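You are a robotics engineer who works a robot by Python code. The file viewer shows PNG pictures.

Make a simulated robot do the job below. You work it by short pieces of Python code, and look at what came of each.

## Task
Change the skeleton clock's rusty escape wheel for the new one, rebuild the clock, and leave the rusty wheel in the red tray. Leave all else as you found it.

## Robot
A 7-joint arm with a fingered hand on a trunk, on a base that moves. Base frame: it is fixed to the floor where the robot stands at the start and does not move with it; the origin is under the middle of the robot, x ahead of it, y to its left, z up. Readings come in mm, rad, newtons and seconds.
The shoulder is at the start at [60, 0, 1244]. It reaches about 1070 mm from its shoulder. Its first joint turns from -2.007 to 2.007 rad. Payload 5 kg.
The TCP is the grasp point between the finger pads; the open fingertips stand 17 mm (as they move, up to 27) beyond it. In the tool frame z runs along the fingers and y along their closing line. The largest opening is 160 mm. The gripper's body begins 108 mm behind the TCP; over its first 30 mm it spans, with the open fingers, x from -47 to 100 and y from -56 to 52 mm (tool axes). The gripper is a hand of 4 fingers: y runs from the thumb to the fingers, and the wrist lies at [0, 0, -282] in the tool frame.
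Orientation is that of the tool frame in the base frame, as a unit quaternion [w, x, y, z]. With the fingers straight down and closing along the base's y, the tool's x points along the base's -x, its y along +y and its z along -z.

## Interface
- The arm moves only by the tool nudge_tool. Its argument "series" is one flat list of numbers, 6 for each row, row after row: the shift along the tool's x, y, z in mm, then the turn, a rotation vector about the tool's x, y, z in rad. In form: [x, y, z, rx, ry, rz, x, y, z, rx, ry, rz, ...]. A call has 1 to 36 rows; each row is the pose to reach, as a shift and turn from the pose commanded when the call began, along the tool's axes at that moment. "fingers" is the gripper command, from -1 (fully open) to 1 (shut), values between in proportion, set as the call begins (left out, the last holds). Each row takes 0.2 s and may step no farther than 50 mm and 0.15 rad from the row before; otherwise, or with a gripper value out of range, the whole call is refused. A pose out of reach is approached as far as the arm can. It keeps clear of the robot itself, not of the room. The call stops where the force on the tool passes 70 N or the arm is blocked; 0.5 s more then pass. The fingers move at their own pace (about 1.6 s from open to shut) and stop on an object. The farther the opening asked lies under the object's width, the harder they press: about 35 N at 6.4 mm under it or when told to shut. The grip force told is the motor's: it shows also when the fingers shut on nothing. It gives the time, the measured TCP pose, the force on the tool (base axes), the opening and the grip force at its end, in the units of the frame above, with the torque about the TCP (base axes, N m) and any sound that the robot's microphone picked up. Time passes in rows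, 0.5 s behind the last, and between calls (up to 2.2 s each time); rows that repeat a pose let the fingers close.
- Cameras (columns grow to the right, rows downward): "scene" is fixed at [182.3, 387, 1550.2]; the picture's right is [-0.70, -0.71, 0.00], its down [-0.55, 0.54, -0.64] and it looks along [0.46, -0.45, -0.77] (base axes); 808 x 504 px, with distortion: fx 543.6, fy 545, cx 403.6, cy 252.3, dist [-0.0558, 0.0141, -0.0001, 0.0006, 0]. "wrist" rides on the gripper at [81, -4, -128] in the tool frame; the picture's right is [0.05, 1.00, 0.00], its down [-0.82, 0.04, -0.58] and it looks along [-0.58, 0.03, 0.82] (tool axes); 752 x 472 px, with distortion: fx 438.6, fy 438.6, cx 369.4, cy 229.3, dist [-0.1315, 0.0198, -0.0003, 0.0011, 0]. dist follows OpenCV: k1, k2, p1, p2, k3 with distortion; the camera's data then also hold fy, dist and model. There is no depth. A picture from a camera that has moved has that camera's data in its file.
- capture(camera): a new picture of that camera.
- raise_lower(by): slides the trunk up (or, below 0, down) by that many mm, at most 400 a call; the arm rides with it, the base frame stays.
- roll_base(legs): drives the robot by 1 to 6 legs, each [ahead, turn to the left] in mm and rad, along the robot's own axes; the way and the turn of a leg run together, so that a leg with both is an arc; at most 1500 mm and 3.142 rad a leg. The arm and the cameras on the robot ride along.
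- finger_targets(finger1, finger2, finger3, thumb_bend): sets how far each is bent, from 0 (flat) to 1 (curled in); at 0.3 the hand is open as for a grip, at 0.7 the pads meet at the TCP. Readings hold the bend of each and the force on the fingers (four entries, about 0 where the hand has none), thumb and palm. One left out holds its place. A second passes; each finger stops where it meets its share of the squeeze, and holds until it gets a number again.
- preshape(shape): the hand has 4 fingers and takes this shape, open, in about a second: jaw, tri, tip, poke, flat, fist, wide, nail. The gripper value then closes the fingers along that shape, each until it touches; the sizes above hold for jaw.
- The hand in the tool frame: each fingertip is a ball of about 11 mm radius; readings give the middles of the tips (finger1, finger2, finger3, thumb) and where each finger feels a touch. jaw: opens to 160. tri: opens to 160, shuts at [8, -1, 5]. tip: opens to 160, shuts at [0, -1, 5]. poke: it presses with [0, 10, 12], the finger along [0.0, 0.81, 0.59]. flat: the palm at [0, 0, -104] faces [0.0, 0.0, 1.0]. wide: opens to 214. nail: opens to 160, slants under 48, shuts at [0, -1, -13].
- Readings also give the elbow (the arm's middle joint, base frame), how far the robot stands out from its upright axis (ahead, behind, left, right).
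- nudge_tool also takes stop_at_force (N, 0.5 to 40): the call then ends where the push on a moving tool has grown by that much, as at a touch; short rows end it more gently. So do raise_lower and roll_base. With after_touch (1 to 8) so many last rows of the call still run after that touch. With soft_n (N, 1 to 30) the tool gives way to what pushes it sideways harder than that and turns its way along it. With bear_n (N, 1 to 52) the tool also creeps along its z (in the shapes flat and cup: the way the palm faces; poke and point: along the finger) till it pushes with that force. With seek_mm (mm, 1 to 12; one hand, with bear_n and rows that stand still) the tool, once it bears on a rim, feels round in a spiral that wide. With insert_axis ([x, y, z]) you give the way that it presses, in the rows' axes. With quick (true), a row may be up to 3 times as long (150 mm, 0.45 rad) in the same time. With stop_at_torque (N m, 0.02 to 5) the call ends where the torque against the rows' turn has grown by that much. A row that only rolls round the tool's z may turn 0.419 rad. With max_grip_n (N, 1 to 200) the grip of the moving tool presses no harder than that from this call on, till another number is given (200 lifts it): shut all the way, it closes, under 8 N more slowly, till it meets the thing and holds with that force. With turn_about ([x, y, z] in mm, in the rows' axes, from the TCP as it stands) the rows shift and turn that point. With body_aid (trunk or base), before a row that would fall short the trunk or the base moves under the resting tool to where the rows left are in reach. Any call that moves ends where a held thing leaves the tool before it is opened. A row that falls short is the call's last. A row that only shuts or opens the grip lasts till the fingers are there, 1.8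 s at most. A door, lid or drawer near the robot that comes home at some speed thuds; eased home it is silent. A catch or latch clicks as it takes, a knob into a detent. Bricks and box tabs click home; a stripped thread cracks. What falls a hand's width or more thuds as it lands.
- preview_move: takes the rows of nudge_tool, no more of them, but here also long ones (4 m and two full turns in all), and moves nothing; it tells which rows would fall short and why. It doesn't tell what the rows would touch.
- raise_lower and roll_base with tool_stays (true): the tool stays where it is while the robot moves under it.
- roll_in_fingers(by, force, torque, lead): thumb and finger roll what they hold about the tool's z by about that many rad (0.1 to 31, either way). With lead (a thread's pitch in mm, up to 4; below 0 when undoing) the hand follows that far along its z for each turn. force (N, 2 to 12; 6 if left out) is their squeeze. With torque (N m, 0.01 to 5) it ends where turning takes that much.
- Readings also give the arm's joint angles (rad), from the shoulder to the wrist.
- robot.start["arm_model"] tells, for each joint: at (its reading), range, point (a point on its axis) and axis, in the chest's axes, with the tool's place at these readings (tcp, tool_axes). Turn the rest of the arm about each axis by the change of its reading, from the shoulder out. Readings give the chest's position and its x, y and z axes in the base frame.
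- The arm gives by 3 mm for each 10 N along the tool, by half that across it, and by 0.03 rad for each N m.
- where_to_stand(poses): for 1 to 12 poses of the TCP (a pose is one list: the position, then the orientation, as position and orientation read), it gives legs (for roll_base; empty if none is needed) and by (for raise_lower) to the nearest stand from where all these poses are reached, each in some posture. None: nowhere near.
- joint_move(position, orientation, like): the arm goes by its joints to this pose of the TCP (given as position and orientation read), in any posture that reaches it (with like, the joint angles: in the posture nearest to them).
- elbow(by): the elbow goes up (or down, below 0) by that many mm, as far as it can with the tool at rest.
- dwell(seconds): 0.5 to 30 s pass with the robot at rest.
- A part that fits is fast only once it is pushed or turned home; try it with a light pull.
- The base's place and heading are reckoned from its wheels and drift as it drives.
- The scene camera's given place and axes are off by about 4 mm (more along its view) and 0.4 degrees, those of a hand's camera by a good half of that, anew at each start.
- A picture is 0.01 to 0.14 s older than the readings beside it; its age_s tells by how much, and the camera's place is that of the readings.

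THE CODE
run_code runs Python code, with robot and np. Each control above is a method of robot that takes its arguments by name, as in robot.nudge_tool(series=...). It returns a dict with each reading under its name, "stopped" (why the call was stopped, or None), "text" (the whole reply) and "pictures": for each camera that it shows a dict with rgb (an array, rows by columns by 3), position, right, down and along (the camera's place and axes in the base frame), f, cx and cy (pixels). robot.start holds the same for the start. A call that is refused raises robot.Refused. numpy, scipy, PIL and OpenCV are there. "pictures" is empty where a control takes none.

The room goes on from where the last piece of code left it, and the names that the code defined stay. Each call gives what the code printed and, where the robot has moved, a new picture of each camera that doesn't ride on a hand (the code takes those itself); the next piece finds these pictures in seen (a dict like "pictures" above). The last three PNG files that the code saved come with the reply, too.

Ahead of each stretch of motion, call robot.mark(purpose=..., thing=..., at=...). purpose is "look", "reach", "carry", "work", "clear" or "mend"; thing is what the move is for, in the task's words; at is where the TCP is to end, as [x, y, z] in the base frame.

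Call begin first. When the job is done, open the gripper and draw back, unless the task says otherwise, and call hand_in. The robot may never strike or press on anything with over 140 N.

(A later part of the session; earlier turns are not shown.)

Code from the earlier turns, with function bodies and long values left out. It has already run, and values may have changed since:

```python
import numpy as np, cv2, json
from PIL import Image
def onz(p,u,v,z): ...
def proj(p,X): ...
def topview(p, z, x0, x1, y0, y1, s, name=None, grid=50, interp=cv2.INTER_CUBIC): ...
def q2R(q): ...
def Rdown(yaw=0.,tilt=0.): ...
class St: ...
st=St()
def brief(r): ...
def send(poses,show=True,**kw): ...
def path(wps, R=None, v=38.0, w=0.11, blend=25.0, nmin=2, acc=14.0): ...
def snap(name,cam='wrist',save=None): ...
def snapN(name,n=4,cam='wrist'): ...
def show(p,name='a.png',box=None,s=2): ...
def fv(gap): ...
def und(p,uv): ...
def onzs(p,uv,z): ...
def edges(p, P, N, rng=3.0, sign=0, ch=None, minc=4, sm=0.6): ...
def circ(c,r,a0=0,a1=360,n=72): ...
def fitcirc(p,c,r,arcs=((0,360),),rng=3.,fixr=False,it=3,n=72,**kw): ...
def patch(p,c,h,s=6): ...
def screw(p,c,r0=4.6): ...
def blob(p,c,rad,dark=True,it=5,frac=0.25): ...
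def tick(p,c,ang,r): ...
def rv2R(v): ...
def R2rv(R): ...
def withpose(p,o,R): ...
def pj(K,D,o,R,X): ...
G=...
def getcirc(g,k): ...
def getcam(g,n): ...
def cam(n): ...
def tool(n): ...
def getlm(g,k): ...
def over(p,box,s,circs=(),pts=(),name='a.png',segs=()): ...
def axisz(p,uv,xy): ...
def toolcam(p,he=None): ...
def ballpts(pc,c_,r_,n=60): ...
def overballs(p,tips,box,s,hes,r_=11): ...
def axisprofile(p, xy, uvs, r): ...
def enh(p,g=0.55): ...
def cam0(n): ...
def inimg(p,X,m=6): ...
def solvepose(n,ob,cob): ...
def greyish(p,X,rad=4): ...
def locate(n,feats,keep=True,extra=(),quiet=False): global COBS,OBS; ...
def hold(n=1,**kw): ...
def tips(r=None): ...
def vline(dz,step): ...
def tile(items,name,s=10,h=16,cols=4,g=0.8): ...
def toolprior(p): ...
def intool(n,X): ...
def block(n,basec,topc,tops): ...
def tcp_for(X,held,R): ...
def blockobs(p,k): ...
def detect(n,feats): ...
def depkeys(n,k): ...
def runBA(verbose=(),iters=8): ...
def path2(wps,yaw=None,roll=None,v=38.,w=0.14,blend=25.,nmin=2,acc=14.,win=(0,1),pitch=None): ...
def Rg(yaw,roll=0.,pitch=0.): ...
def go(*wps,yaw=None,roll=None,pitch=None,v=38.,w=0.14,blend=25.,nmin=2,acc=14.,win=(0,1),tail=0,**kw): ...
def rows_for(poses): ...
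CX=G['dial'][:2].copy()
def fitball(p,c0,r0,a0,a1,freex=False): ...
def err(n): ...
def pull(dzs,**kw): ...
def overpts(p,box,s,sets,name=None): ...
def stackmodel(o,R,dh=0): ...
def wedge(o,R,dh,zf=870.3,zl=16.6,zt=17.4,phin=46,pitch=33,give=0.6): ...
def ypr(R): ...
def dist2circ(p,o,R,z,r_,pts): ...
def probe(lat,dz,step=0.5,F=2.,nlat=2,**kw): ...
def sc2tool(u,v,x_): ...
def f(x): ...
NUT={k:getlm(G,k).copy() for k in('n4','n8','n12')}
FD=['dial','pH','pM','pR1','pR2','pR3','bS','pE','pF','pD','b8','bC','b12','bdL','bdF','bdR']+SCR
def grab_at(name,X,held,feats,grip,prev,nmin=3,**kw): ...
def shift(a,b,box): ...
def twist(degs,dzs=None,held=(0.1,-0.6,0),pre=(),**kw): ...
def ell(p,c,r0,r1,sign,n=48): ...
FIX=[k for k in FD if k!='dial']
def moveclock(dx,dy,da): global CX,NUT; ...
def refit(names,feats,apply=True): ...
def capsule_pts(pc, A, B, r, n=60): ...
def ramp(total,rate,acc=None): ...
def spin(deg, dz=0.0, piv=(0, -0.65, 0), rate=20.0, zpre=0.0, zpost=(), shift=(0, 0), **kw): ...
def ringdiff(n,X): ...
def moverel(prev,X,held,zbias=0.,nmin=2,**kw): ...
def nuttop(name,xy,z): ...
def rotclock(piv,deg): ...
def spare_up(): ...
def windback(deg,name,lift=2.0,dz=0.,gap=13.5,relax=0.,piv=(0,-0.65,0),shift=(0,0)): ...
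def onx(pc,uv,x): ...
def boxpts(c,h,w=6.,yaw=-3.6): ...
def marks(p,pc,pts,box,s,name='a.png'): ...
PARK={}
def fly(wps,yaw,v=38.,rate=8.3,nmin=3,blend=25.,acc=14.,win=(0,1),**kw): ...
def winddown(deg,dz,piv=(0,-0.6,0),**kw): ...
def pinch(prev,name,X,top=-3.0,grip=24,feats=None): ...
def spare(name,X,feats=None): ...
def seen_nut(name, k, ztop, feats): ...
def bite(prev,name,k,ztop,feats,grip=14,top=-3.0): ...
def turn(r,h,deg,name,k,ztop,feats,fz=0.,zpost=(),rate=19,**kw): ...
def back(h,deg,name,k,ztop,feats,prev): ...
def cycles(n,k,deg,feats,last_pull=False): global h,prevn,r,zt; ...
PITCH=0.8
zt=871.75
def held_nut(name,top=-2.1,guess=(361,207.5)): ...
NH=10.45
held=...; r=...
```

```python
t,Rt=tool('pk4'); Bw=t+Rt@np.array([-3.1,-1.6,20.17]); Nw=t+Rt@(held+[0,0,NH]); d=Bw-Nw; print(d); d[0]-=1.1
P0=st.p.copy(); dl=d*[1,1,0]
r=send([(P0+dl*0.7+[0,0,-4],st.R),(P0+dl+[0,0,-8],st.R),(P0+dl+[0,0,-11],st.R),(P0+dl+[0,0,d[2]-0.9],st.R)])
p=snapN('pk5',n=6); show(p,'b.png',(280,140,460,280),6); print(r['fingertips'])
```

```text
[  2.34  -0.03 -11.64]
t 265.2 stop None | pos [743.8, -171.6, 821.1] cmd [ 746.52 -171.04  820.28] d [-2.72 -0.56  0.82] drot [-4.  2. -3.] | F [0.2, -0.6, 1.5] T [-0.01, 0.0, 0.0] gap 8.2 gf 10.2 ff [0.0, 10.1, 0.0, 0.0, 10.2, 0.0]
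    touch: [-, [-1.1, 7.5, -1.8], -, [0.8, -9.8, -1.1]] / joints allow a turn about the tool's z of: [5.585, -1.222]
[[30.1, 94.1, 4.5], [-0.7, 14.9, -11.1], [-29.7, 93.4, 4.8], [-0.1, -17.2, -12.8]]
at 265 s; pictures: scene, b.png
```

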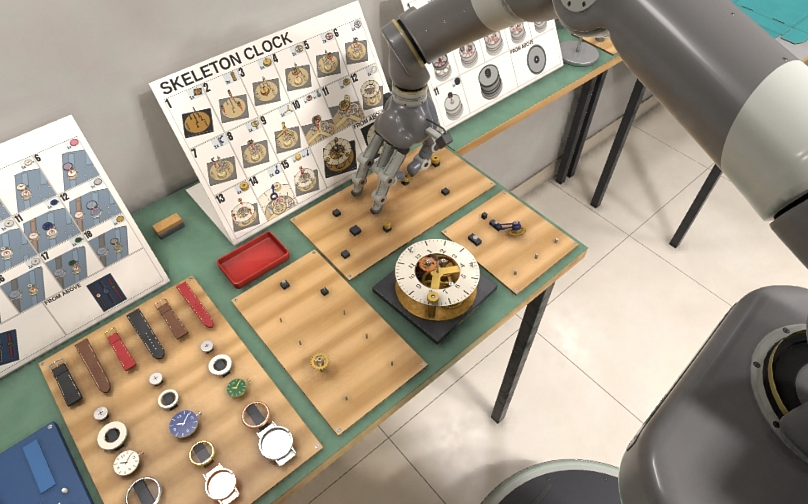

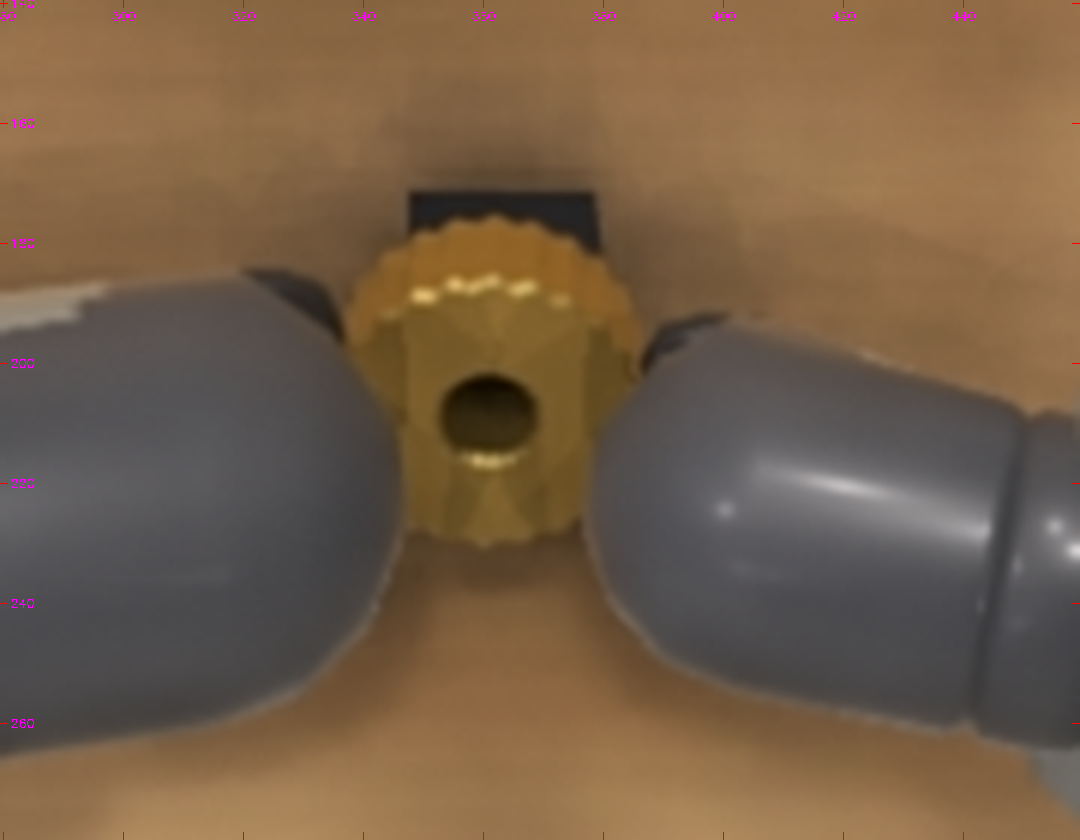

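```python
PARK['B']=np.r_[Bw[:2]+[-0.45,-0.4],822.65]
robot.mark(purpose='clear',thing="the dial's nut at 12 o'clock",at=[float(x) for x in st.p+[0,0,12]])
r=send([(st.p,st.R),(st.p+[0,0,3],st.R),(st.p+[0,0,12],st.R)],fingers=fv(14))
p=snapN('pk6',n=4); show(p,'b.png',(280,120,460,260),5)
X=np.r_[NUT['n8'][:2],868.4]; tg=tcp_for(X+[0,0,3.5],[0,-0.6,0],Rg(-68))-np.array([0.2,0.0,0.3])
robot.mark(purpose='reach',thing="the dial's nut at 8 o'clock",at=[float(x) for x in tg-[0,0,6.5]])
r=go(st.p+[-25,20,55],tg+[60,-25,28],tg+[0,0,16],tg,yaw=-68,roll=0,win=(0.15,0.9))
p=snapN('w',n=6); h,zs=seen_nut('w','n8',868.4,FD); show(p,'a.png',None,1.6)
```

```text
t 266.6 stop None | pos [743.9, -171.5, 831.8] cmd [ 746.52 -171.04  832.28] d [-2.62 -0.46 -0.48] drot [-4.  2. -1.] | F [0.1, 0.4, 0.3] T [0.01, 0.01, -0.02] gap 13.6 gf 0.1 ff [0.0, 0.0, 0.0, 0.1, 0.1, 0.0]
    joints allow a turn about the tool's z of: [5.585, -1.222]
t 269.7 stop None | pos [488.7, 19.8, 872.5] cmd [490.97  19.45 871.6 ] d [-2.27  0.35  0.9 ] drot [ 1.  4. -4.] | F [-0.2, -1.0, 0.1] T [-0.01, -0.01, -0.01] gap 13.5 gf 0.1 ff [0.0, 0.1, 0.1, 0.0, 0.0, 0.1]
    joints allow a turn about the tool's z of: [4.712, -3.316]
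   w in tool [-0.83  0.59  3.26] top seen 869.04 (exp 868.40) off 0.04 err [-1.19  0.32  0.07]
at 270 s; pictures: scene, b.png, a.png
```

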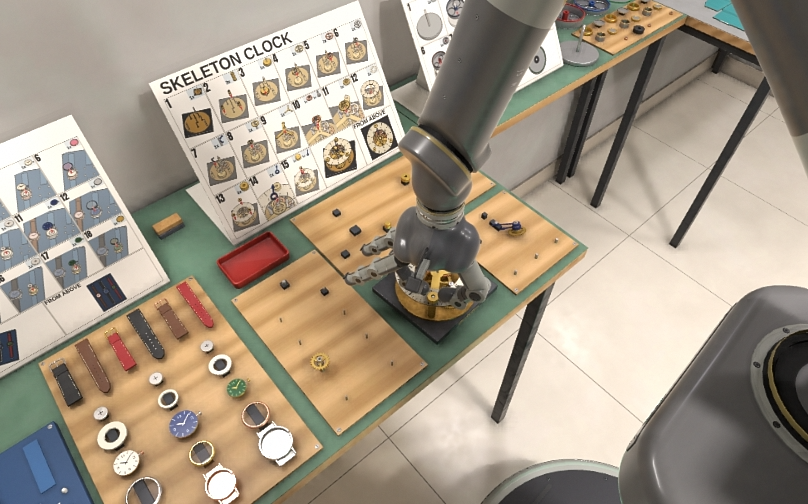

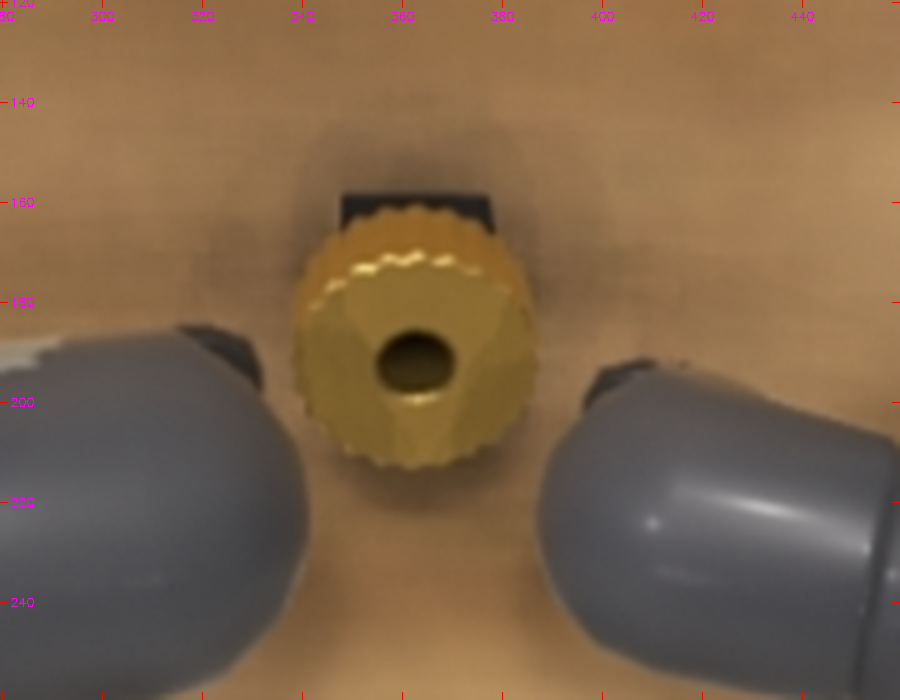

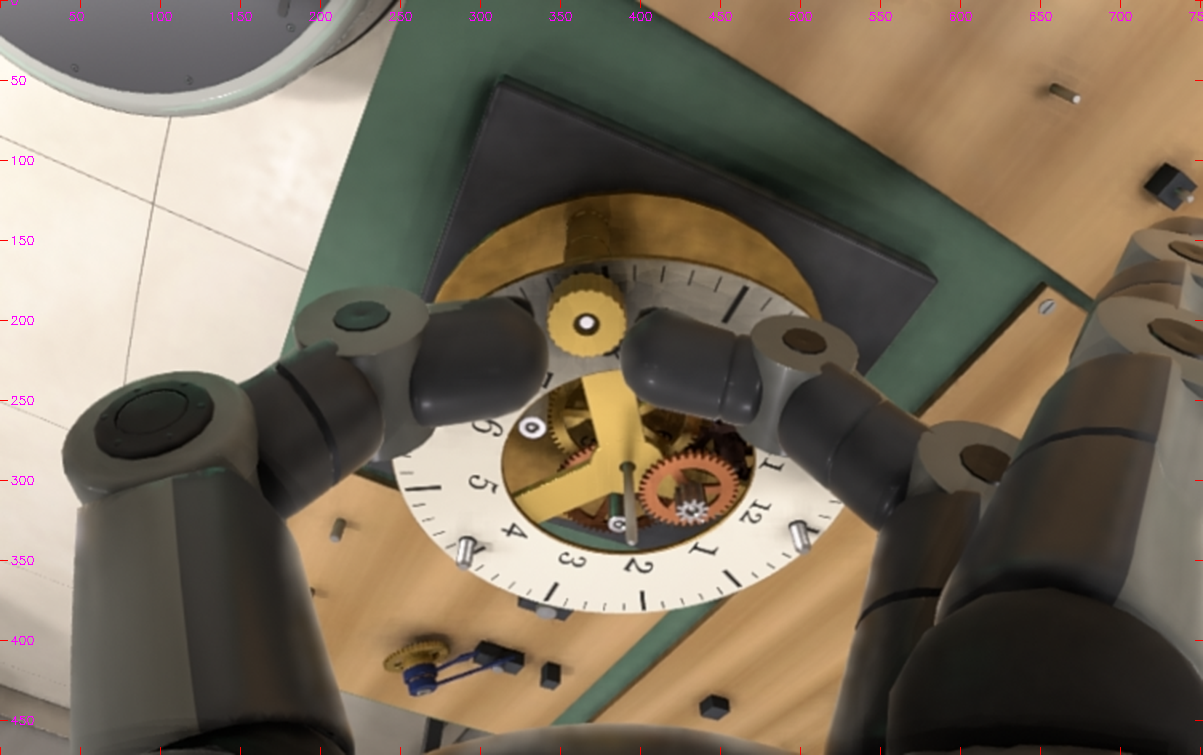

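```python
c=proj(cam('w'),np.r_[NUT['n8'][:2],869.3]); a=ell(st.pics['w'],c,6,10.5,1); c=onz(cam('w'),*a[0],868.9); print(c,NUT['n8']); NUT['n8'][:2]=0.3*NUT['n8'][:2]+0.7*c[:2]; G['Ln8']=NUT['n8'][:2].copy()
robot.mark(purpose='work',thing="the dial's nut at 8 o'clock",at=[float(X[0]),float(X[1]),865.4])
zt=868.5
r,h=bite('w','b','n8',zt,FD)
if r['grasp_force']>8:
    r,h,zs=turn(r,h,184,'t','n8',zt,FD,rate=17,stop_at_torque=0.2); zt+=PITCH*184/360; prevn='t'
    if not r['stopped'] and r['grasp_force']>8: print(cycles(2,'n8',184,FD))
Image.fromarray(np.hstack([show(st.pics[n],None,(317,160,407,240),5) for n in ('w','b','t')])).save('b.png')
```

```text
[490.72  18.9  868.9 ] [490.62  19.22 867.79]
   bite d [ 1.16 -0.44 -6.42] t 271.8 gap 8.3 gf 14.0 F [0.07, 0.06, 1.63] touch [None, [1.0, 7.2, -0.9], None, [0.4, -9.9, -0.7]] None
   b in tool [ 0.31 -0.66 -2.68] top seen 868.74 (exp 868.50) off 0.00 err [-0.73 -0.05  0.64]
t 274.9 stop None | pos [489.2, 18.2, 866.3] cmd [490.68  19.04 866.13] d [-1.48 -0.84  0.17] drot [-8.  3.  9.] | F [-3.5, 1.3, -0.4] T [0.01, 0.04, 0.01] gap 7.2 gf 14.0 ff [0.1, 13.6, 0.0, 0.0, 11.3, 0.0]
    touch: [-, [0.6, 8.1, -0.9], -, [0.2, -10.1, -0.6]] / joints allow a turn about the tool's z of: [6.283, -0.175]
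   t in tool [ 0.07 -0.68 -2.37] top seen 868.23 (exp 868.91) off 0.21 err [-0.63 -0.3   0.42]
t 278.0 stop None | pos [492.1, 20.9, 865.1] cmd [491.44  19.65 865.08] d [0.66 1.25 0.02] drot [-2.  4. -4.] | F [-0.5, -0.2, 0.4] T [0.0, -0.04, 0.03] gap 13.6 gf 0.0 ff [0.0, 0.1, 0.0, 0.1, 0.1, 0.1]
    joints allow a turn about the tool's z of: [4.712, -3.491]
w err [-0.09  0.18  0.42]
   w in tool [-0.54 -0.94 -3.41] top seen 869.06 (exp 868.91) off 0.07 err [-0.09  0.18  0.42]
   bite d [-0.09 -0.5   0.81] t 279.5 gap 8.2 gf 14.4 F [0.28, 0.05, 0.57] touch [None, [0.5, 8.3, -0.8], None, [-1.9, -9.4, -1.7]] None
   b in tool [-0.69 -0.48 -2.57] top seen 869.05 (exp 868.91) off 0.02 err [-0.48  0.66  0.44]
t 282.3 stop None | pos [490.7, 18.2, 866.9] cmd [491.07  17.5  866.49] d [-0.37  0.7   0.41] drot [-2.  8.  4.] | F [-0.6, 5.2, 0.6] T [0.04, -0.03, -0.02] gap 7.3 gf 13.8 ff [0.0, 11.9, 0.0, 0.0, 14.1, 0.0]
    touch: [-, [0.2, 9.5, -1.6], -, [-2.5, -8.2, -2.9]] / joints allow a turn about the tool's z of: [6.283, -0.175]
   t in tool [-1.32 -0.69 -1.89] top seen 868.70 (exp 869.32) off 0.50 err [-0.45  0.    0.95]
t 285.9 stop None | pos [490.5, 18.3, 864.7] cmd [491.69  19.59 865.25] d [-1.19 -1.29 -0.55] drot [-4.  8. -7.] | F [1.0, 0.3, 0.4] T [0.04, -0.02, -0.02] gap 13.6 gf 0.0 ff [0.0, 0.0, 0.0, 0.1, 0.1, 0.0]
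    joints allow a turn about the tool's z of: [4.712, -3.491]
w err [-0.47  0.18 -0.5 ]
   w in tool [-0.51 -0.8  -4.56] top seen 869.40 (exp 869.32) off 0.06 err [-0.47  0.18 -0.5 ]
   bite d [ 0.01 -0.44  1.96] t 286.9 gap 7.7 gf 13.6 F [0.04, 0.11, -0.25] touch [None, [1.3, 8.2, -0.6], None, [-2.6, -9.1, -0.7]] None
   b in tool [ 0.24 -0.63 -2.24] top seen 869.43 (exp 869.32) off 0.02 err [-0.36 -0.15 -0.13]
t 289.7 stop None | pos [489.3, 18.5, 867.7] cmd [490.36  19.09 867.54] d [-1.06 -0.59  0.16] drot [-6.  6. -3.] | F [-1.3, -0.4, 0.8] T [-0.02, 0.02, -0.02] gap 6.5 gf 13.8 ff [0.0, 13.1, 0.1, 0.0, 11.4, 0.0]
    touch: [-, [1.8, 7.8, -0.3], -, [-2.1, -8.7, -0.2]] / joints allow a turn about the tool's z of: [6.283, -0.175]
   t in tool [-0.02 -0.75 -1.82] top seen 869.19 (exp 869.73) off 0.24 err [-0.36 -0.44  0.38]
True
at 290 s; pictures: scene, b.png
```

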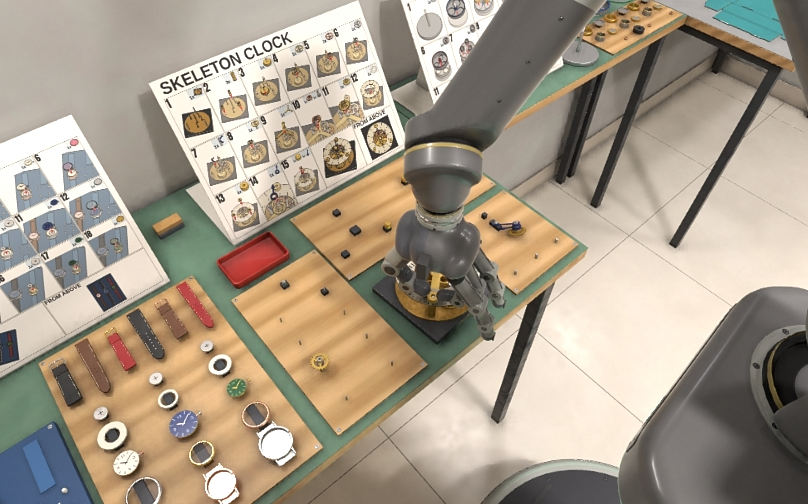

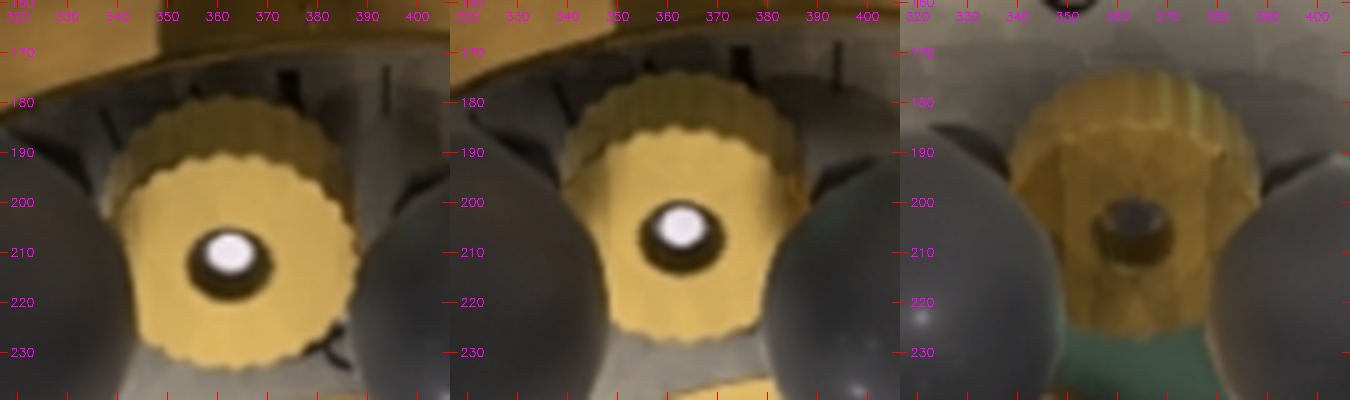

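```python
def bite(prev,name,k,ztop,feats,grip=14,top=-3.15):
    X=np.r_[NUT[k][:2],ztop]; t,Rt=tool(prev); d=tcp_for(X,[0,-0.6,top],Rt)-t
    if abs(d[2])<0.45: d[2]=0
    elif d[2]<0: d[2]-=0.25
    d[:2]*=0.8; P=st.p+d
    if d[2]<-1.2: send([(P+[0,0,max(0.6,-d[2]*0.35)],st.R),(P,st.R)] if d[2]<-4 else [(P,st.R)],show=False)
    r=send([(P,st.R)]*3,fingers=1,max_grip_n=grip,show=False)
    if r['grasp_force']<8 and r['finger_gap']>6:
        print('   pads on edge',r['grasp_force'],r['finger_gap']); r=pull([0.9,1.5,1.6,1.6],fingers=1,max_grip_n=grip,show=False)
    print('   bite d',d,'t',r['t'],'gap',r['finger_gap'],'gf',r['grasp_force'],'F',r.get('mean force',r['force']),'touch',r.get('touch'),r['stopped'])
    snapN(name); h,zs=seen_nut(name,k,ztop,feats); return r,h
def back(h,deg,name,k,ztop,feats,prev):
    t,Rt=tool(prev); F=np.array(st.last['force'],float); X=np.r_[NUT[k][:2],ztop]
    d=tcp_for(X,[0,-0.6,-3.15],Rt)-t
    r=windback(deg,name,lift=2.2,dz=0,relax=d[2]+F[2]*0.2,shift=d[:2]*0.6+F[:2]*0.1,piv=(0,-0.6,0)); seen_nut(name,k,ztop,feats); return r
print(cycles(5,'n8',184,FD,last_pull=True))
Image.fromarray(np.hstack([show(st.pics[n],None,(317,160,407,240),5) for n in ('w','b','t')])).save('b.png')
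```

```text
t 293.0 stop None | pos [490.7, 19.3, 866.3] cmd [491.4   19.58 866.36] d [-0.7  -0.28 -0.06] drot [ -4.   5. -14.] | F [-1.5, 0.1, -0.7] T [-0.01, -0.03, 0.01] gap 13.4 gf 0.0 ff [0.1, 0.1, 0.0, 0.2, 0.0, 0.0]
    joints allow a turn about the tool's z of: [4.712, -3.491]
w err [0.6  0.12 0.16]
   w in tool [-0.17 -1.49 -3.2 ] top seen 869.81 (exp 869.73) off 0.01 err [0.6  0.12 0.16]
   bite d [-0.61 -0.39  0.  ] t 294.5 gap 8.7 gf 14.0 F [0.58, 1.73, 0.03] touch [None, [2.1, 8.6, -1.9], None, [-3.5, -8.3, -1.3]] None
   b in tool [-0.24 -0.09 -3.48] top seen 869.80 (exp 869.73) off 0.06 err [-0.12  0.06 -0.12]
t 297.4 stop None | pos [490.6, 18.7, 867.2] cmd [490.88  18.88 866.78] d [-0.28 -0.18  0.42] drot [-6. -1. -6.] | F [-1.1, 0.8, 1.2] T [0.03, -0.03, -0.02] gap 8.0 gf 13.8 ff [0.0, 12.2, 0.1, 0.0, 12.0, 0.1]
    touch: [-, [2.3, 7.7, -3.1], -, [-3.7, -8.7, -2.2]] / joints allow a turn about the tool's z of: [6.283, -0.175]
   t in tool [-0.46 -0.36 -3.44] top seen 869.56 (exp 870.14) off 0.24 err [-0.32 -0.47 -0.08]
t 300.6 stop None | pos [493.0, 19.9, 868.7] cmd [491.62  19.63 867.31] d [1.38 0.27 1.39] drot [-5.  3. -9.] | F [0.5, -0.6, -0.3] T [-0.01, 0.02, 0.03] gap 13.2 gf 0.1 ff [0.0, 0.0, 0.1, 0.0, 0.1, 0.1]
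    joints allow a turn about the tool's z of: [4.712, -3.491]
w err [ 0.58 -0.22  0.35]
   w in tool [ 0.16 -1.57 -2.47] top seen 870.07 (exp 870.14) off 0.01 err [ 0.58 -0.22  0.35]
   bite d [-0.77 -0.17 -0.92] t 301.7 gap 8.2 gf 14.0 F [-0.09, -0.22, 1.24] touch [None, [1.1, 7.3, -2.4], None, [-1.0, -9.0, -1.9]] None
   b in tool [-0.22 -0.84 -2.99] top seen 870.12 (exp 870.14) off 0.02 err [0.51 0.04 0.75]
t 304.5 stop None | pos [490.0, 19.3, 868.4] cmd [489.5   18.35 867.2 ] d [0.5  0.95 1.2 ] drot [-8.  3.  3.] | F [2.1, 0.4, 3.8] T [0.05, -0.05, -0.02] gap 7.8 gf 14.3 ff [0.0, 12.2, 0.1, 0.0, 12.6, 0.0]
    touch: [-, [0.7, 8.8, -2.1], -, [-0.7, -9.3, -2.8]] / joints allow a turn about the tool's z of: [6.283, -0.175]
   t in tool [-0.42 -0.8  -2.9 ] top seen 869.94 (exp 870.54) off 0.10 err [ 0.64 -0.1   0.45]
t 308.0 stop None | pos [489.7, 20.1, 866.9] cmd [490.8   19.15 867.71] d [-1.1   0.95 -0.81] drot [ -2.   4. -14.] | F [-0.1, 0.8, 0.1] T [0.03, 0.01, 0.01] gap 12.8 gf 0.1 ff [0.0, 0.1, 0.0, 0.1, 0.0, 0.1]
    joints allow a turn about the tool's z of: [4.712, -3.491]
w err [-0.51  0.21 -0.03]
   w in tool [-0.48  0.22 -2.87] top seen 870.91 (exp 870.54) off 0.03 err [-0.51  0.21 -0.03]
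   bite d [ 0.75 -0.12  0.  ] t 309.5 gap 7.1 gf 14.0 F [0.4, 2.48, 0.21] touch [None, [-2.9, 8.2, -0.8], None, [3.2, -8.7, -2.1]] None
   b in tool [-0.42 -0.28 -2.62] top seen 870.94 (exp 870.54) off 0.03 err [-0.77  0.46  0.21]
t 312.5 stop None | pos [489.7, 19.6, 868.4] cmd [491.42  18.33 868.19] d [-1.72  1.27  0.21] drot [-2.  1.  4.] | F [-1.0, 3.6, -0.4] T [0.02, -0.04, 0.03] gap 6.9 gf 14.4 ff [0.0, 12.5, 0.1, 0.1, 13.0, 0.1]
    touch: [-, [-1.9, 7.8, -0.9], -, [2.0, -9.5, -2.6]] / joints allow a turn about the tool's z of: [6.283, -0.175]
   t in tool [-0.59 -0.27 -2.6 ] top seen 870.47 (exp 870.95) off 0.23 err [-0.72  0.01  0.17]
t 316.1 stop None | pos [492.6, 19.8, 868.9] cmd [492.08  19.41 867.56] d [0.52 0.39 1.34] drot [  1.   4. -10.] | F [0.6, 0.1, 0.2] T [0.03, 0.0, 0.01] gap 13.5 gf 0.1 ff [0.0, 0.0, 0.0, 0.1, 0.0, 0.1]
    joints allow a turn about the tool's z of: [4.712, -3.491]
w err [-0.43 -0.05  0.28]
   w in tool [ 0.02 -1.04 -3.11] top seen 871.26 (exp 870.95) off 0.06 err [-0.43 -0.05  0.28]
   bite d [-0.34 -0.11  0.  ] t 317.6 gap 8.2 gf 13.9 F [-0.74, -0.18, -0.22] touch [None, [-1.5, 7.7, -2.2], None, [3.8, -9.1, -1.8]] None
   b in tool [ 0.29 -0.85 -2.53] top seen 871.25 (exp 870.95) off 0.02 err [-0.17 -0.25  0.85]
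t 320.4 stop None | pos [489.7, 18.2, 868.6] cmd [489.86  19.1  867.9 ] d [-0.16 -0.9   0.7 ] drot [-3.  2.  4.] | F [1.3, 0.4, 2.3] T [-0.01, 0.01, 0.01] gap 7.7 gf 14.0 ff [0.0, 12.0, 0.0, 0.1, 13.3, 0.0]
    touch: [-, [-0.9, 6.4, -2.1], -, [2.0, -9.1, -1.6]] / joints allow a turn about the tool's z of: [6.283, -0.175]
   t in tool [-0.26 -1.02 -2.67] top seen 870.78 (exp 871.36) off 0.28 err [ 0.01 -0.79  0.81]
t 323.4 stop None | pos [491.2, 19.3, 869.6] cmd [491.25  19.88 867.87] d [-0.05 -0.58  1.73] drot [-1.  6. -9.] | F [0.1, -0.1, -0.1] T [0.02, 0.0, -0.02] gap 12.7 gf 0.1 ff [0.1, 0.1, 0.0, 0.0, 0.0, 0.0]
    joints allow a turn about the tool's z of: [4.712, -3.491]
w err [-0.37 -0.35  0.63]
   w in tool [-0.42 -0.4  -2.86] top seen 871.43 (exp 871.36) off 0.08 err [-0.37 -0.35  0.63]
   bite d [ 0.27 -0.25  0.  ] t 324.9 gap 6.9 gf 14.2 F [0.09, -0.07, 0.83] touch [None, [-3.2, 8.2, -0.8], None, [1.5, -8.7, -1.5]] None
   b in tool [-0.5  -0.66 -2.94] top seen 871.41 (exp 871.36) off 0.03 err [-0.43  0.07  0.55]
t 328.0 stop None | pos [490.5, 17.4, 869.6] cmd [490.73  18.17 869.95] d [-0.23 -0.77 -0.35] drot [-1.  6. -0.] | F [0.1, 0.0, -0.1] T [0.01, -0.01, 0.02] gap 6.0 gf 14.5 ff [0.0, 12.3, 0.0, 0.0, 12.0, 0.0]
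    touch: [-, [-2.3, 6.5, -0.3], -, [1.0, -9.0, -1.4]] / joints allow a turn about the tool's z of: [6.283, -0.175]
   t in tool [-1.25 -0.61 -2.45] top seen 871.04 (exp 871.77) off 0.11 err [-0.05 -0.58 -0.63]
True
at 328 s; pictures: scene, b.png
```

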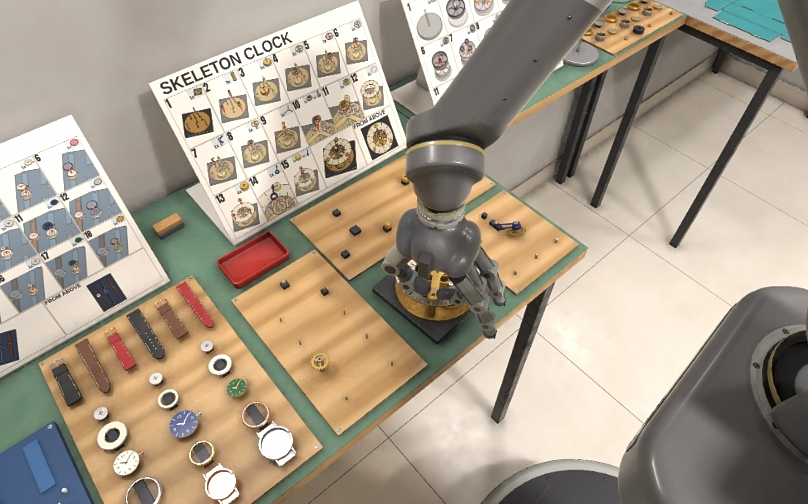

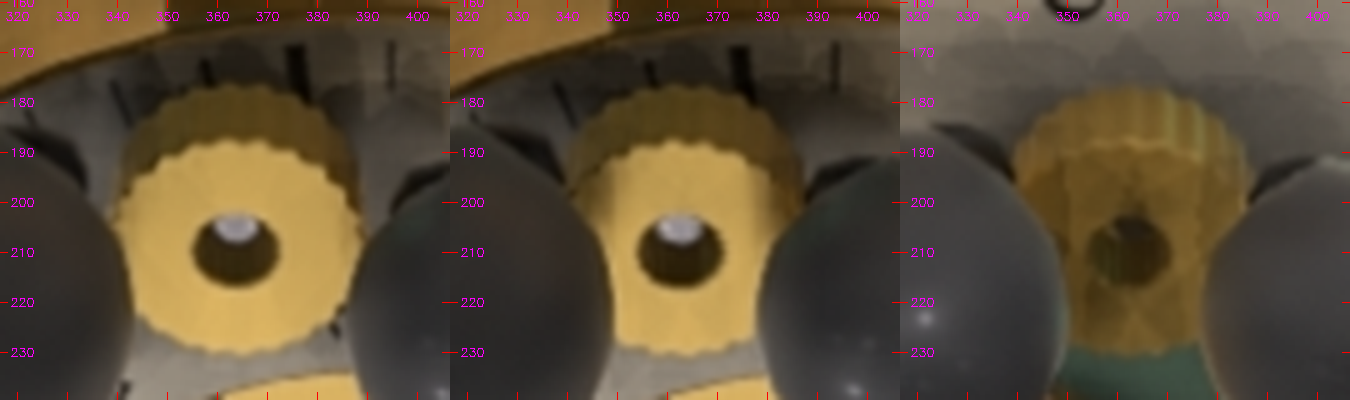

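```python
r=pull([0.8,1.6,1.6]); snapN('t'); h,zs=seen_nut('t','n8',zt,FD)
show(st.pics['t'],'b.png',(317,160,407,240),7);
```

```text
t 328.7 stop None | pos [489.6, 19.5, 871.2] cmd [490.73  18.17 871.55] d [-1.13  1.33 -0.35] drot [-1.  6. -3.] | F [0.0, -0.4, -1.2] T [-0.01, 0.02, 0.01] gap 6.0 gf 13.8 ff [0.0, 12.1, 0.1, 0.0, 12.2, 0.0]
    touch: [-, [-1.7, 6.9, -0.9], -, [1.2, -9.1, -0.4]] / joints allow a turn about the tool's z of: [6.283, -0.175]
   t in tool [-0.87 -0.65 -0.6 ] top seen 873.31 (exp 871.77) off 0.09 err [-0.25 -0.24 -0.38]
at 329 s; pictures: scene, b.png
```

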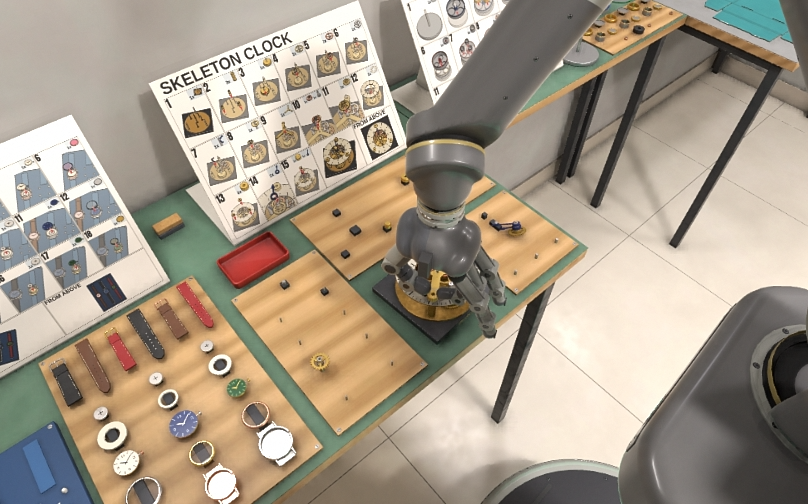

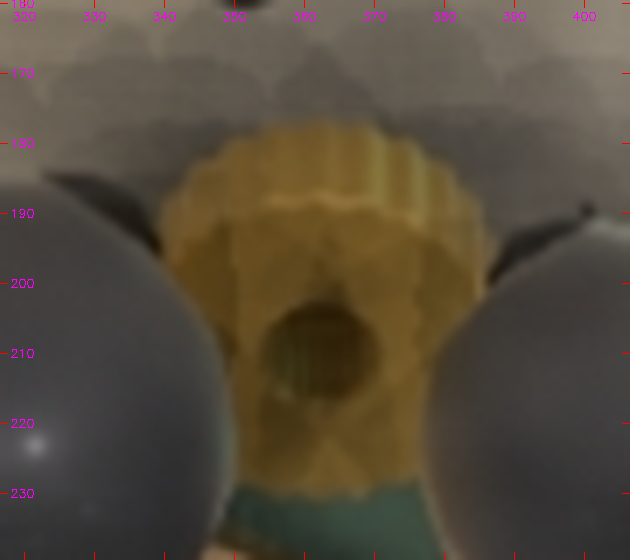

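```python
robot.mark(purpose='carry',thing="the dial's nut at 8 o'clock",at=[671.4,-209.6,821])
r=pull([0.8,2,4,6.5,9,10.5],max_grip_n=10)
p=snapN('t'); held=held_nut('t',-2.2,(362,210))
if r['grasp_force']>5 and r['finger_gap']>4:
    B=getlm(G,'bdF').copy(); B[2]=812.2
    tg=tcp_for(B+[0,0,NH+12],held,Rg(-5,2.5))+[1.5,0.3,0]
    r=go(st.p+[0,0,28],[560,-70,912],tg+[-25,30,50],tg,yaw=-5,roll=2.5,v=32,acc=9,win=(0.08,0.95))
    p=snapN('pk7',n=6); locate('pk7',FIX,keep=False); held=held_nut('pk7',-2.2,(362,210)); print(intool('pk7',B))
    marks(p,cam('pk7'),boxpts(B,7),(280,120,460,260),6); show(p,'b.png',None,1.6)
```

```text
t 330.2 stop None | pos [490.4, 19.5, 882.9] cmd [490.73  18.17 882.05] d [-0.33  1.33  0.85] drot [-1.  3. -7.] | F [0.7, -0.9, 0.4] T [-0.02, -0.07, -0.01] gap 6.1 gf 10.4 ff [0.1, 9.9, 0.0, 0.1, 9.7, 0.1]
    touch: [-, [-2.6, 6.8, -0.6], -, [0.2, -9.1, -1.1]] / joints allow a turn about the tool's z of: [6.283, -0.175]
ring (array([362.67, 209.88]), array([14.13, 17.34])) held [-0.96 -0.68 -2.2 ]
t 334.6 stop None | pos [670.9, -208.4, 831.9] cmd [ 672.   -208.4   832.48] d [-1.1   0.   -0.58] drot [-8. -2. -3.] | F [-0.1, 0.5, -0.1] T [-0.02, -0.01, -0.05] gap 6.1 gf 9.7 ff [0.0, 9.7, 0.0, 0.0, 9.6, 0.1]
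    touch: [-, [-0.8, 6.6, -0.7], -, [0.1, -8.6, -1.0]] / joints allow a turn about the tool's z of: [5.934, -1.396]
pk7 tool [ 670.4  -208.68  832.81] -cmd [-1.6  -0.27  0.33] rot [-9.76 -1.78 -4.2 ] sd [0.16 0.21 0.36] | used {'sBFR': 0.2, 'sBBR': 0.5} bad []
ring (array([362.05, 209.54]), array([13.57, 17.22])) held [-0.83 -0.9  -2.2 ]
[-1.01 -1.49 20.57]
at 335 s; pictures: scene, a.png, b.png
```

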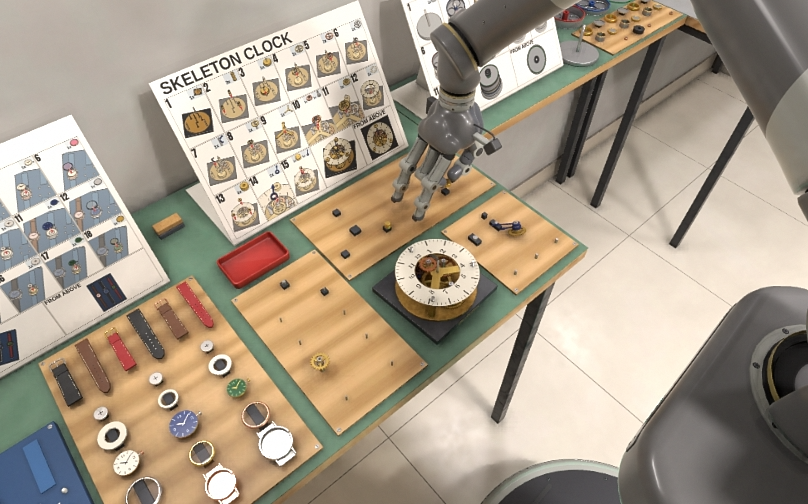

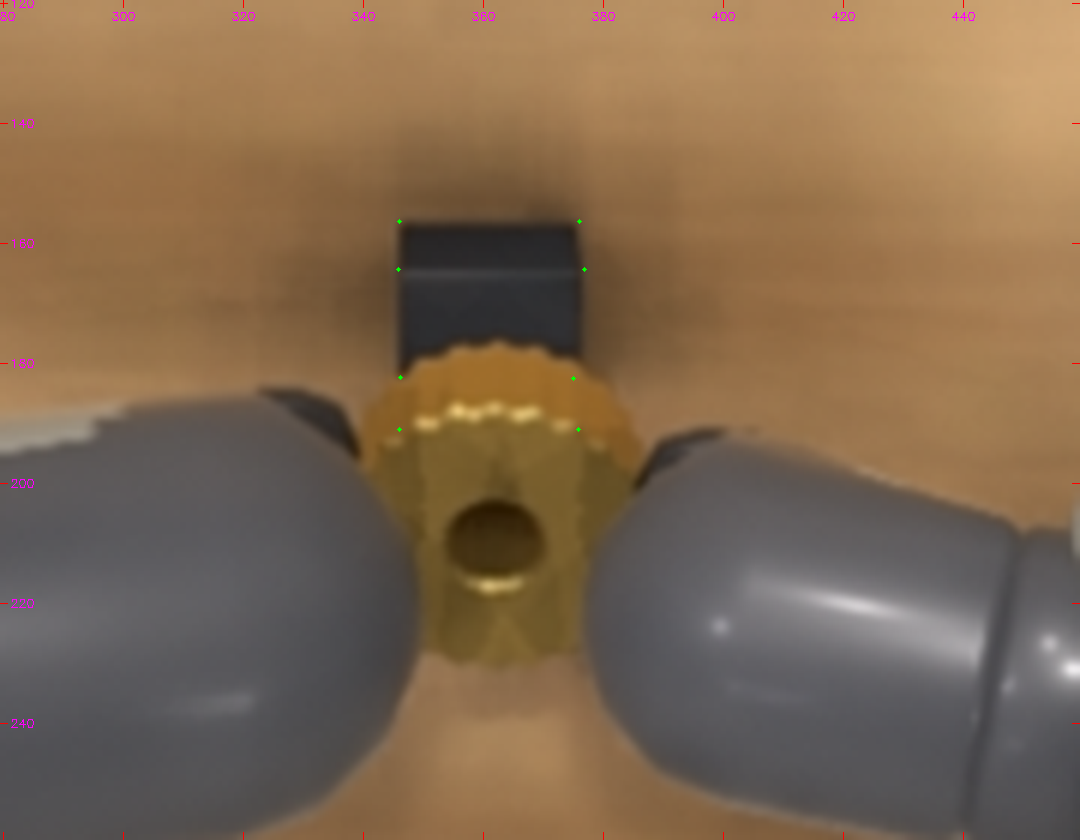

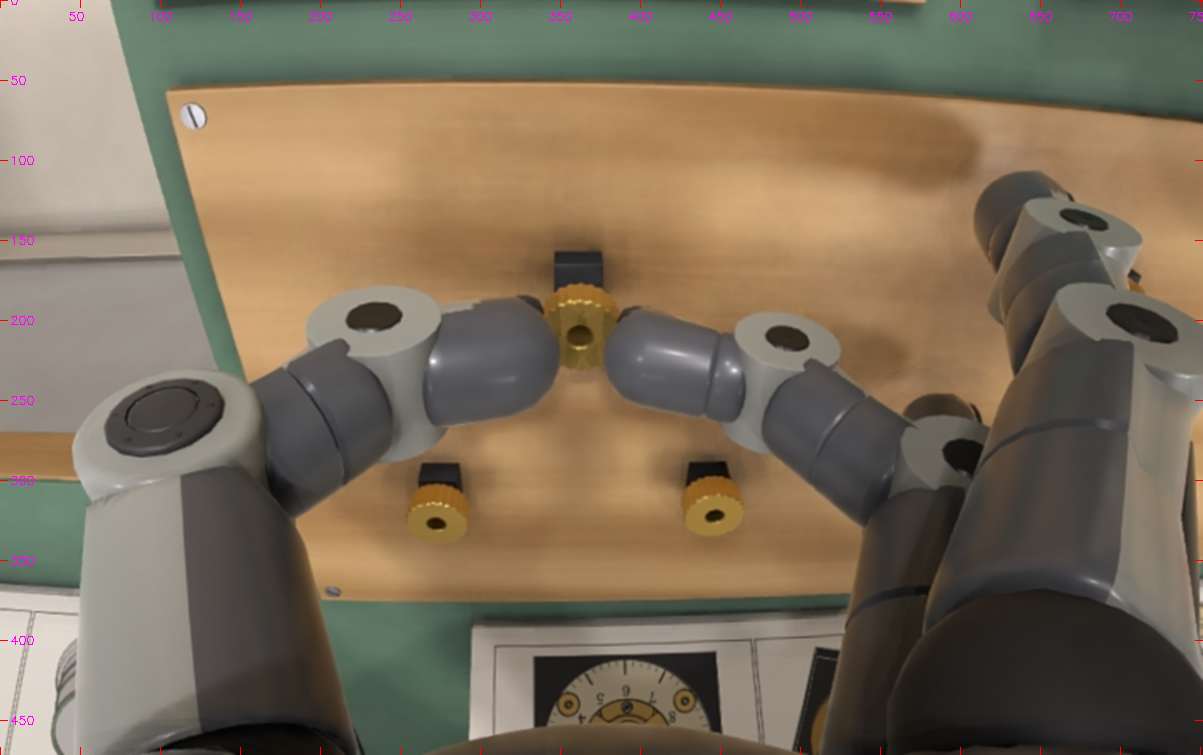

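```python
t,Rt=tool('pk7'); Nw=t+Rt@(held+[0,0,NH]); d=B-Nw; print(d); d[0]-=0.2
P0=st.p.copy(); dl=d*[1,1,0]
r=send([(P0+dl*0.7+[0,0,-4],st.R),(P0+dl+[0,0,-8],st.R),(P0+dl+[0,0,-11],st.R),(P0+dl+[0,0,d[2]-0.8],st.R)])
p=snapN('pk8',n=6); locate('pk8',FIX,keep=False); print(intool('pk8',B)); show(p,'b.png',(280,140,460,280),6); print(r['fingertips'])
for nm,uv in (('A',(272.7,327)),('B',(446.5,322))): print(nm,onz(cam('pk7'),*uv,822.9),PARK[nm])
```

```text
[  0.2   -0.19 -12.34]
t 335.5 stop None | pos [671.4, -209.4, 820.7] cmd [ 672.   -208.59  819.35] d [-0.6  -0.81  1.35] drot [-3.  6. -1.] | F [0.0, 0.7, 4.0] T [0.02, 0.0, 0.0] gap 6.2 gf 10.2 ff [0.0, 11.4, 0.0, 0.0, 10.0, 0.1]
    touch: [-, [-1.3, 8.3, -1.0], -, [-0.3, -9.3, -0.8]] / joints allow a turn about the tool's z of: [5.934, -1.396]
pk8 tool [ 671.23 -210.13  820.62] -cmd [-0.77 -1.54  1.27] rot [-3.87  6.19 -0.81] sd [0.2  0.32 0.52] | used {'sBFR': 0.1} bad ['sBBR']
[-0.16  0.25  8.44]
[[30.2, 94.0, 4.9], [0.7, 15.3, -10.7], [-30.4, 95.5, 4.1], [0.5, -17.1, -12.9]]
A [ 743.07 -255.63  822.9 ] [ 742.19 -254.81  822.67]
B [ 745.9  -172.66  822.9 ] [ 746.71 -173.16  822.65]
at 336 s; pictures: scene, b.png
```

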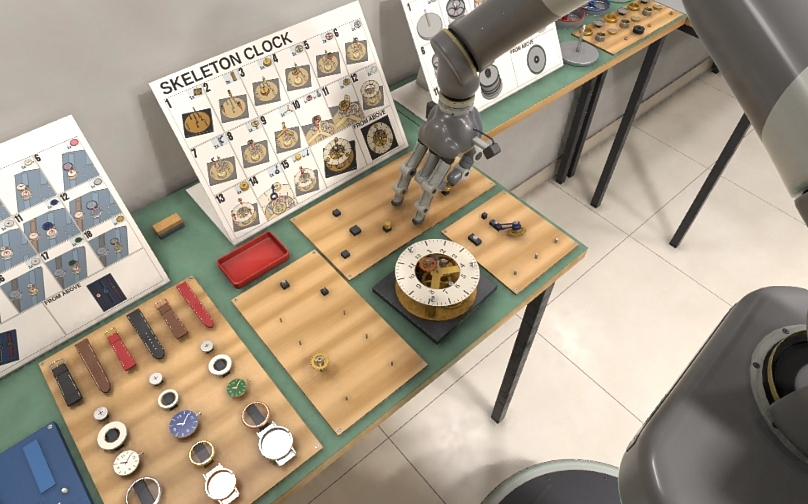

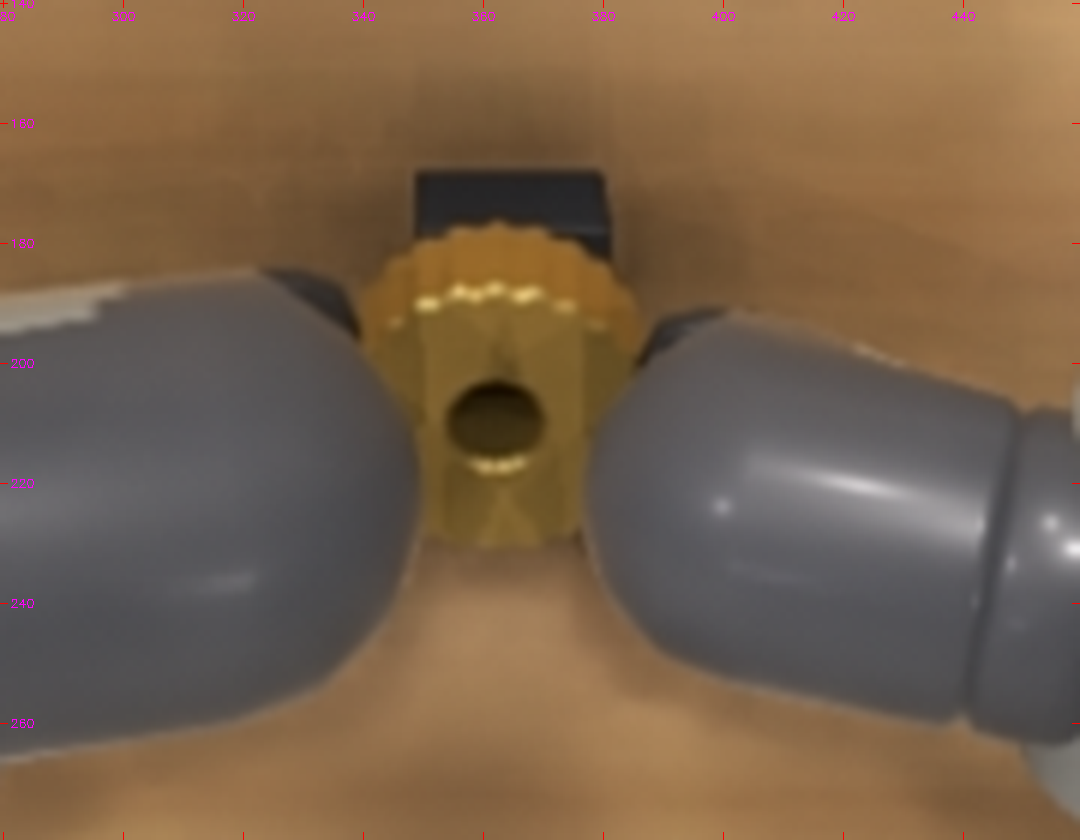

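```python
t,Rt=tool('pk8'); PARK['C']=t+Rt@held; PARK['A']=np.array([742.7,-255.3,822.65]); PARK['B']=np.array([746.2,-172.9,822.65]); print(PARK)
robot.mark(purpose='clear',thing="the dial's nut at 8 o'clock",at=[float(x) for x in st.p+[0,0,30]])
r=send([(st.p+[0,0,0.5],st.R),(st.p+[0,0,4],st.R),(st.p+[0,0,14],st.R),(st.p+[-3,3,30],st.R)],fingers=fv(14))
p=snapN('pk9',n=4); show(p,'b.png',(280,100,460,240),5)
CY=np.degrees(G['dial'][3]); print(CY)
robot.mark(purpose='reach',thing="the dial",at=[float(CX[0]),float(CX[1]),861])
r=go(st.p+[-20,25,55],[CX[0]+30,CX[1]-35,930],[CX[0],CX[1],922],yaw=CY,roll=0,fingers=-1)
r=robot.preshape(shape='jaw'); st.last=r; print(r['text'])
p=snapN('d1',n=6); locate('d1',FD,keep=False); show(p,'a.png',None,1.6)
```

```text
{'A': array([ 742.7 , -255.3 ,  822.65]), 'B': array([ 746.2 , -172.9 ,  822.65]), 'C': array([ 671.99, -211.18,  822.78])}
t 337.8 stop None | pos [666.2, -206.9, 850.0] cmd [ 669.   -205.59  849.35] d [-2.8  -1.31  0.65] drot [-3.  6. -3.] | F [0.1, 0.8, 1.0] T [-0.03, 0.01, 0.0] gap 14.5 gf 0.0 ff [0.0, 0.0, 0.0, 0.0, 0.1, 0.0]
    joints allow a turn about the tool's z of: [5.934, -1.396]
1.409465739331739
t 340.0 stop None | pos [524.6, -27.8, 923.0] cmd [524.95 -27.56 922.  ] d [-0.35 -0.24  1.  ] drot [-4. -2. -7.] | F [0.1, -0.7, -0.3] T [0.0, 0.0, -0.03] gap 158.9 gf 0.1 ff [0.1, 0.0, 0.1, 0.0, 0.0, 0.0]
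    joints allow a turn about the tool's z of: [6.283, -1.92]
t: 340.9
position: [524.8, -27.9, 922.9]
orientation: [0.0, -0.009, 1.0, -0.001]
force: [-0.5, 0.3, -0.8]
wrist_torque: [-0.02, -0.02, 0.02]
finger_gap: 159.0
grasp_force: 0.2
shape: jaw
bend: [0.29, 0.3, 0.3, 0.27]
finger forces: [0.0, 0.0, 0.0, 0.0, 0.1, 0.0]
fingertips: [[29.8, 91.9, 5.7], [-0.2, 90.5, 6.5], [-30.0, 90.9, 5.7], [0.1, -93.3, 3.6]]
joint angles: [0.377, 0.646, 0.37, 2.068, -0.621, 0.588, -1.4]
elbow: [308.5, -84.6, 1530.2]
trunk travel left (down, up): [-852.0, 138.0]
robot x, y, heading: [-3.9, -0.0, -0.003]
stands out: [586.0, 302.0, 345.0, 345.0]
chest position: [-0.1, 0.3, 1243.2]
chest axes: [[1.0, 0.0, -0.0001], [0.0, 1.0, 0.0], [0.0001, 0.0, 1.0]]
d1 tool [525.02 -27.88 922.1 ] -cmd [ 0.07 -0.32  0.1 ] rot [-3.79  0.17 -4.32] sd [0.05 0.06 0.07] | used {'t1': 0.1, 't2': 0.1, 't3': 0.3, 't7': 0.2, 't9': 0.2, 't10': 0.1, 't11': 0.2, 'pH': 0.2, 'pM': 0.3, 'pF': 0.2, 'pD': 0.4, 'sRBL': 0.1, 'sBBL': 0.2, 'sBFL': 0.3, 'sLBR': 0.3, 'bS': 0.9, 'b8': 0.1, 'bC': 0.2, 'b12': 0.2, 'dial_i': 0.2, 'dial_o': 0.1} bad []
at 341 s; pictures: scene, b.png, a.png
```

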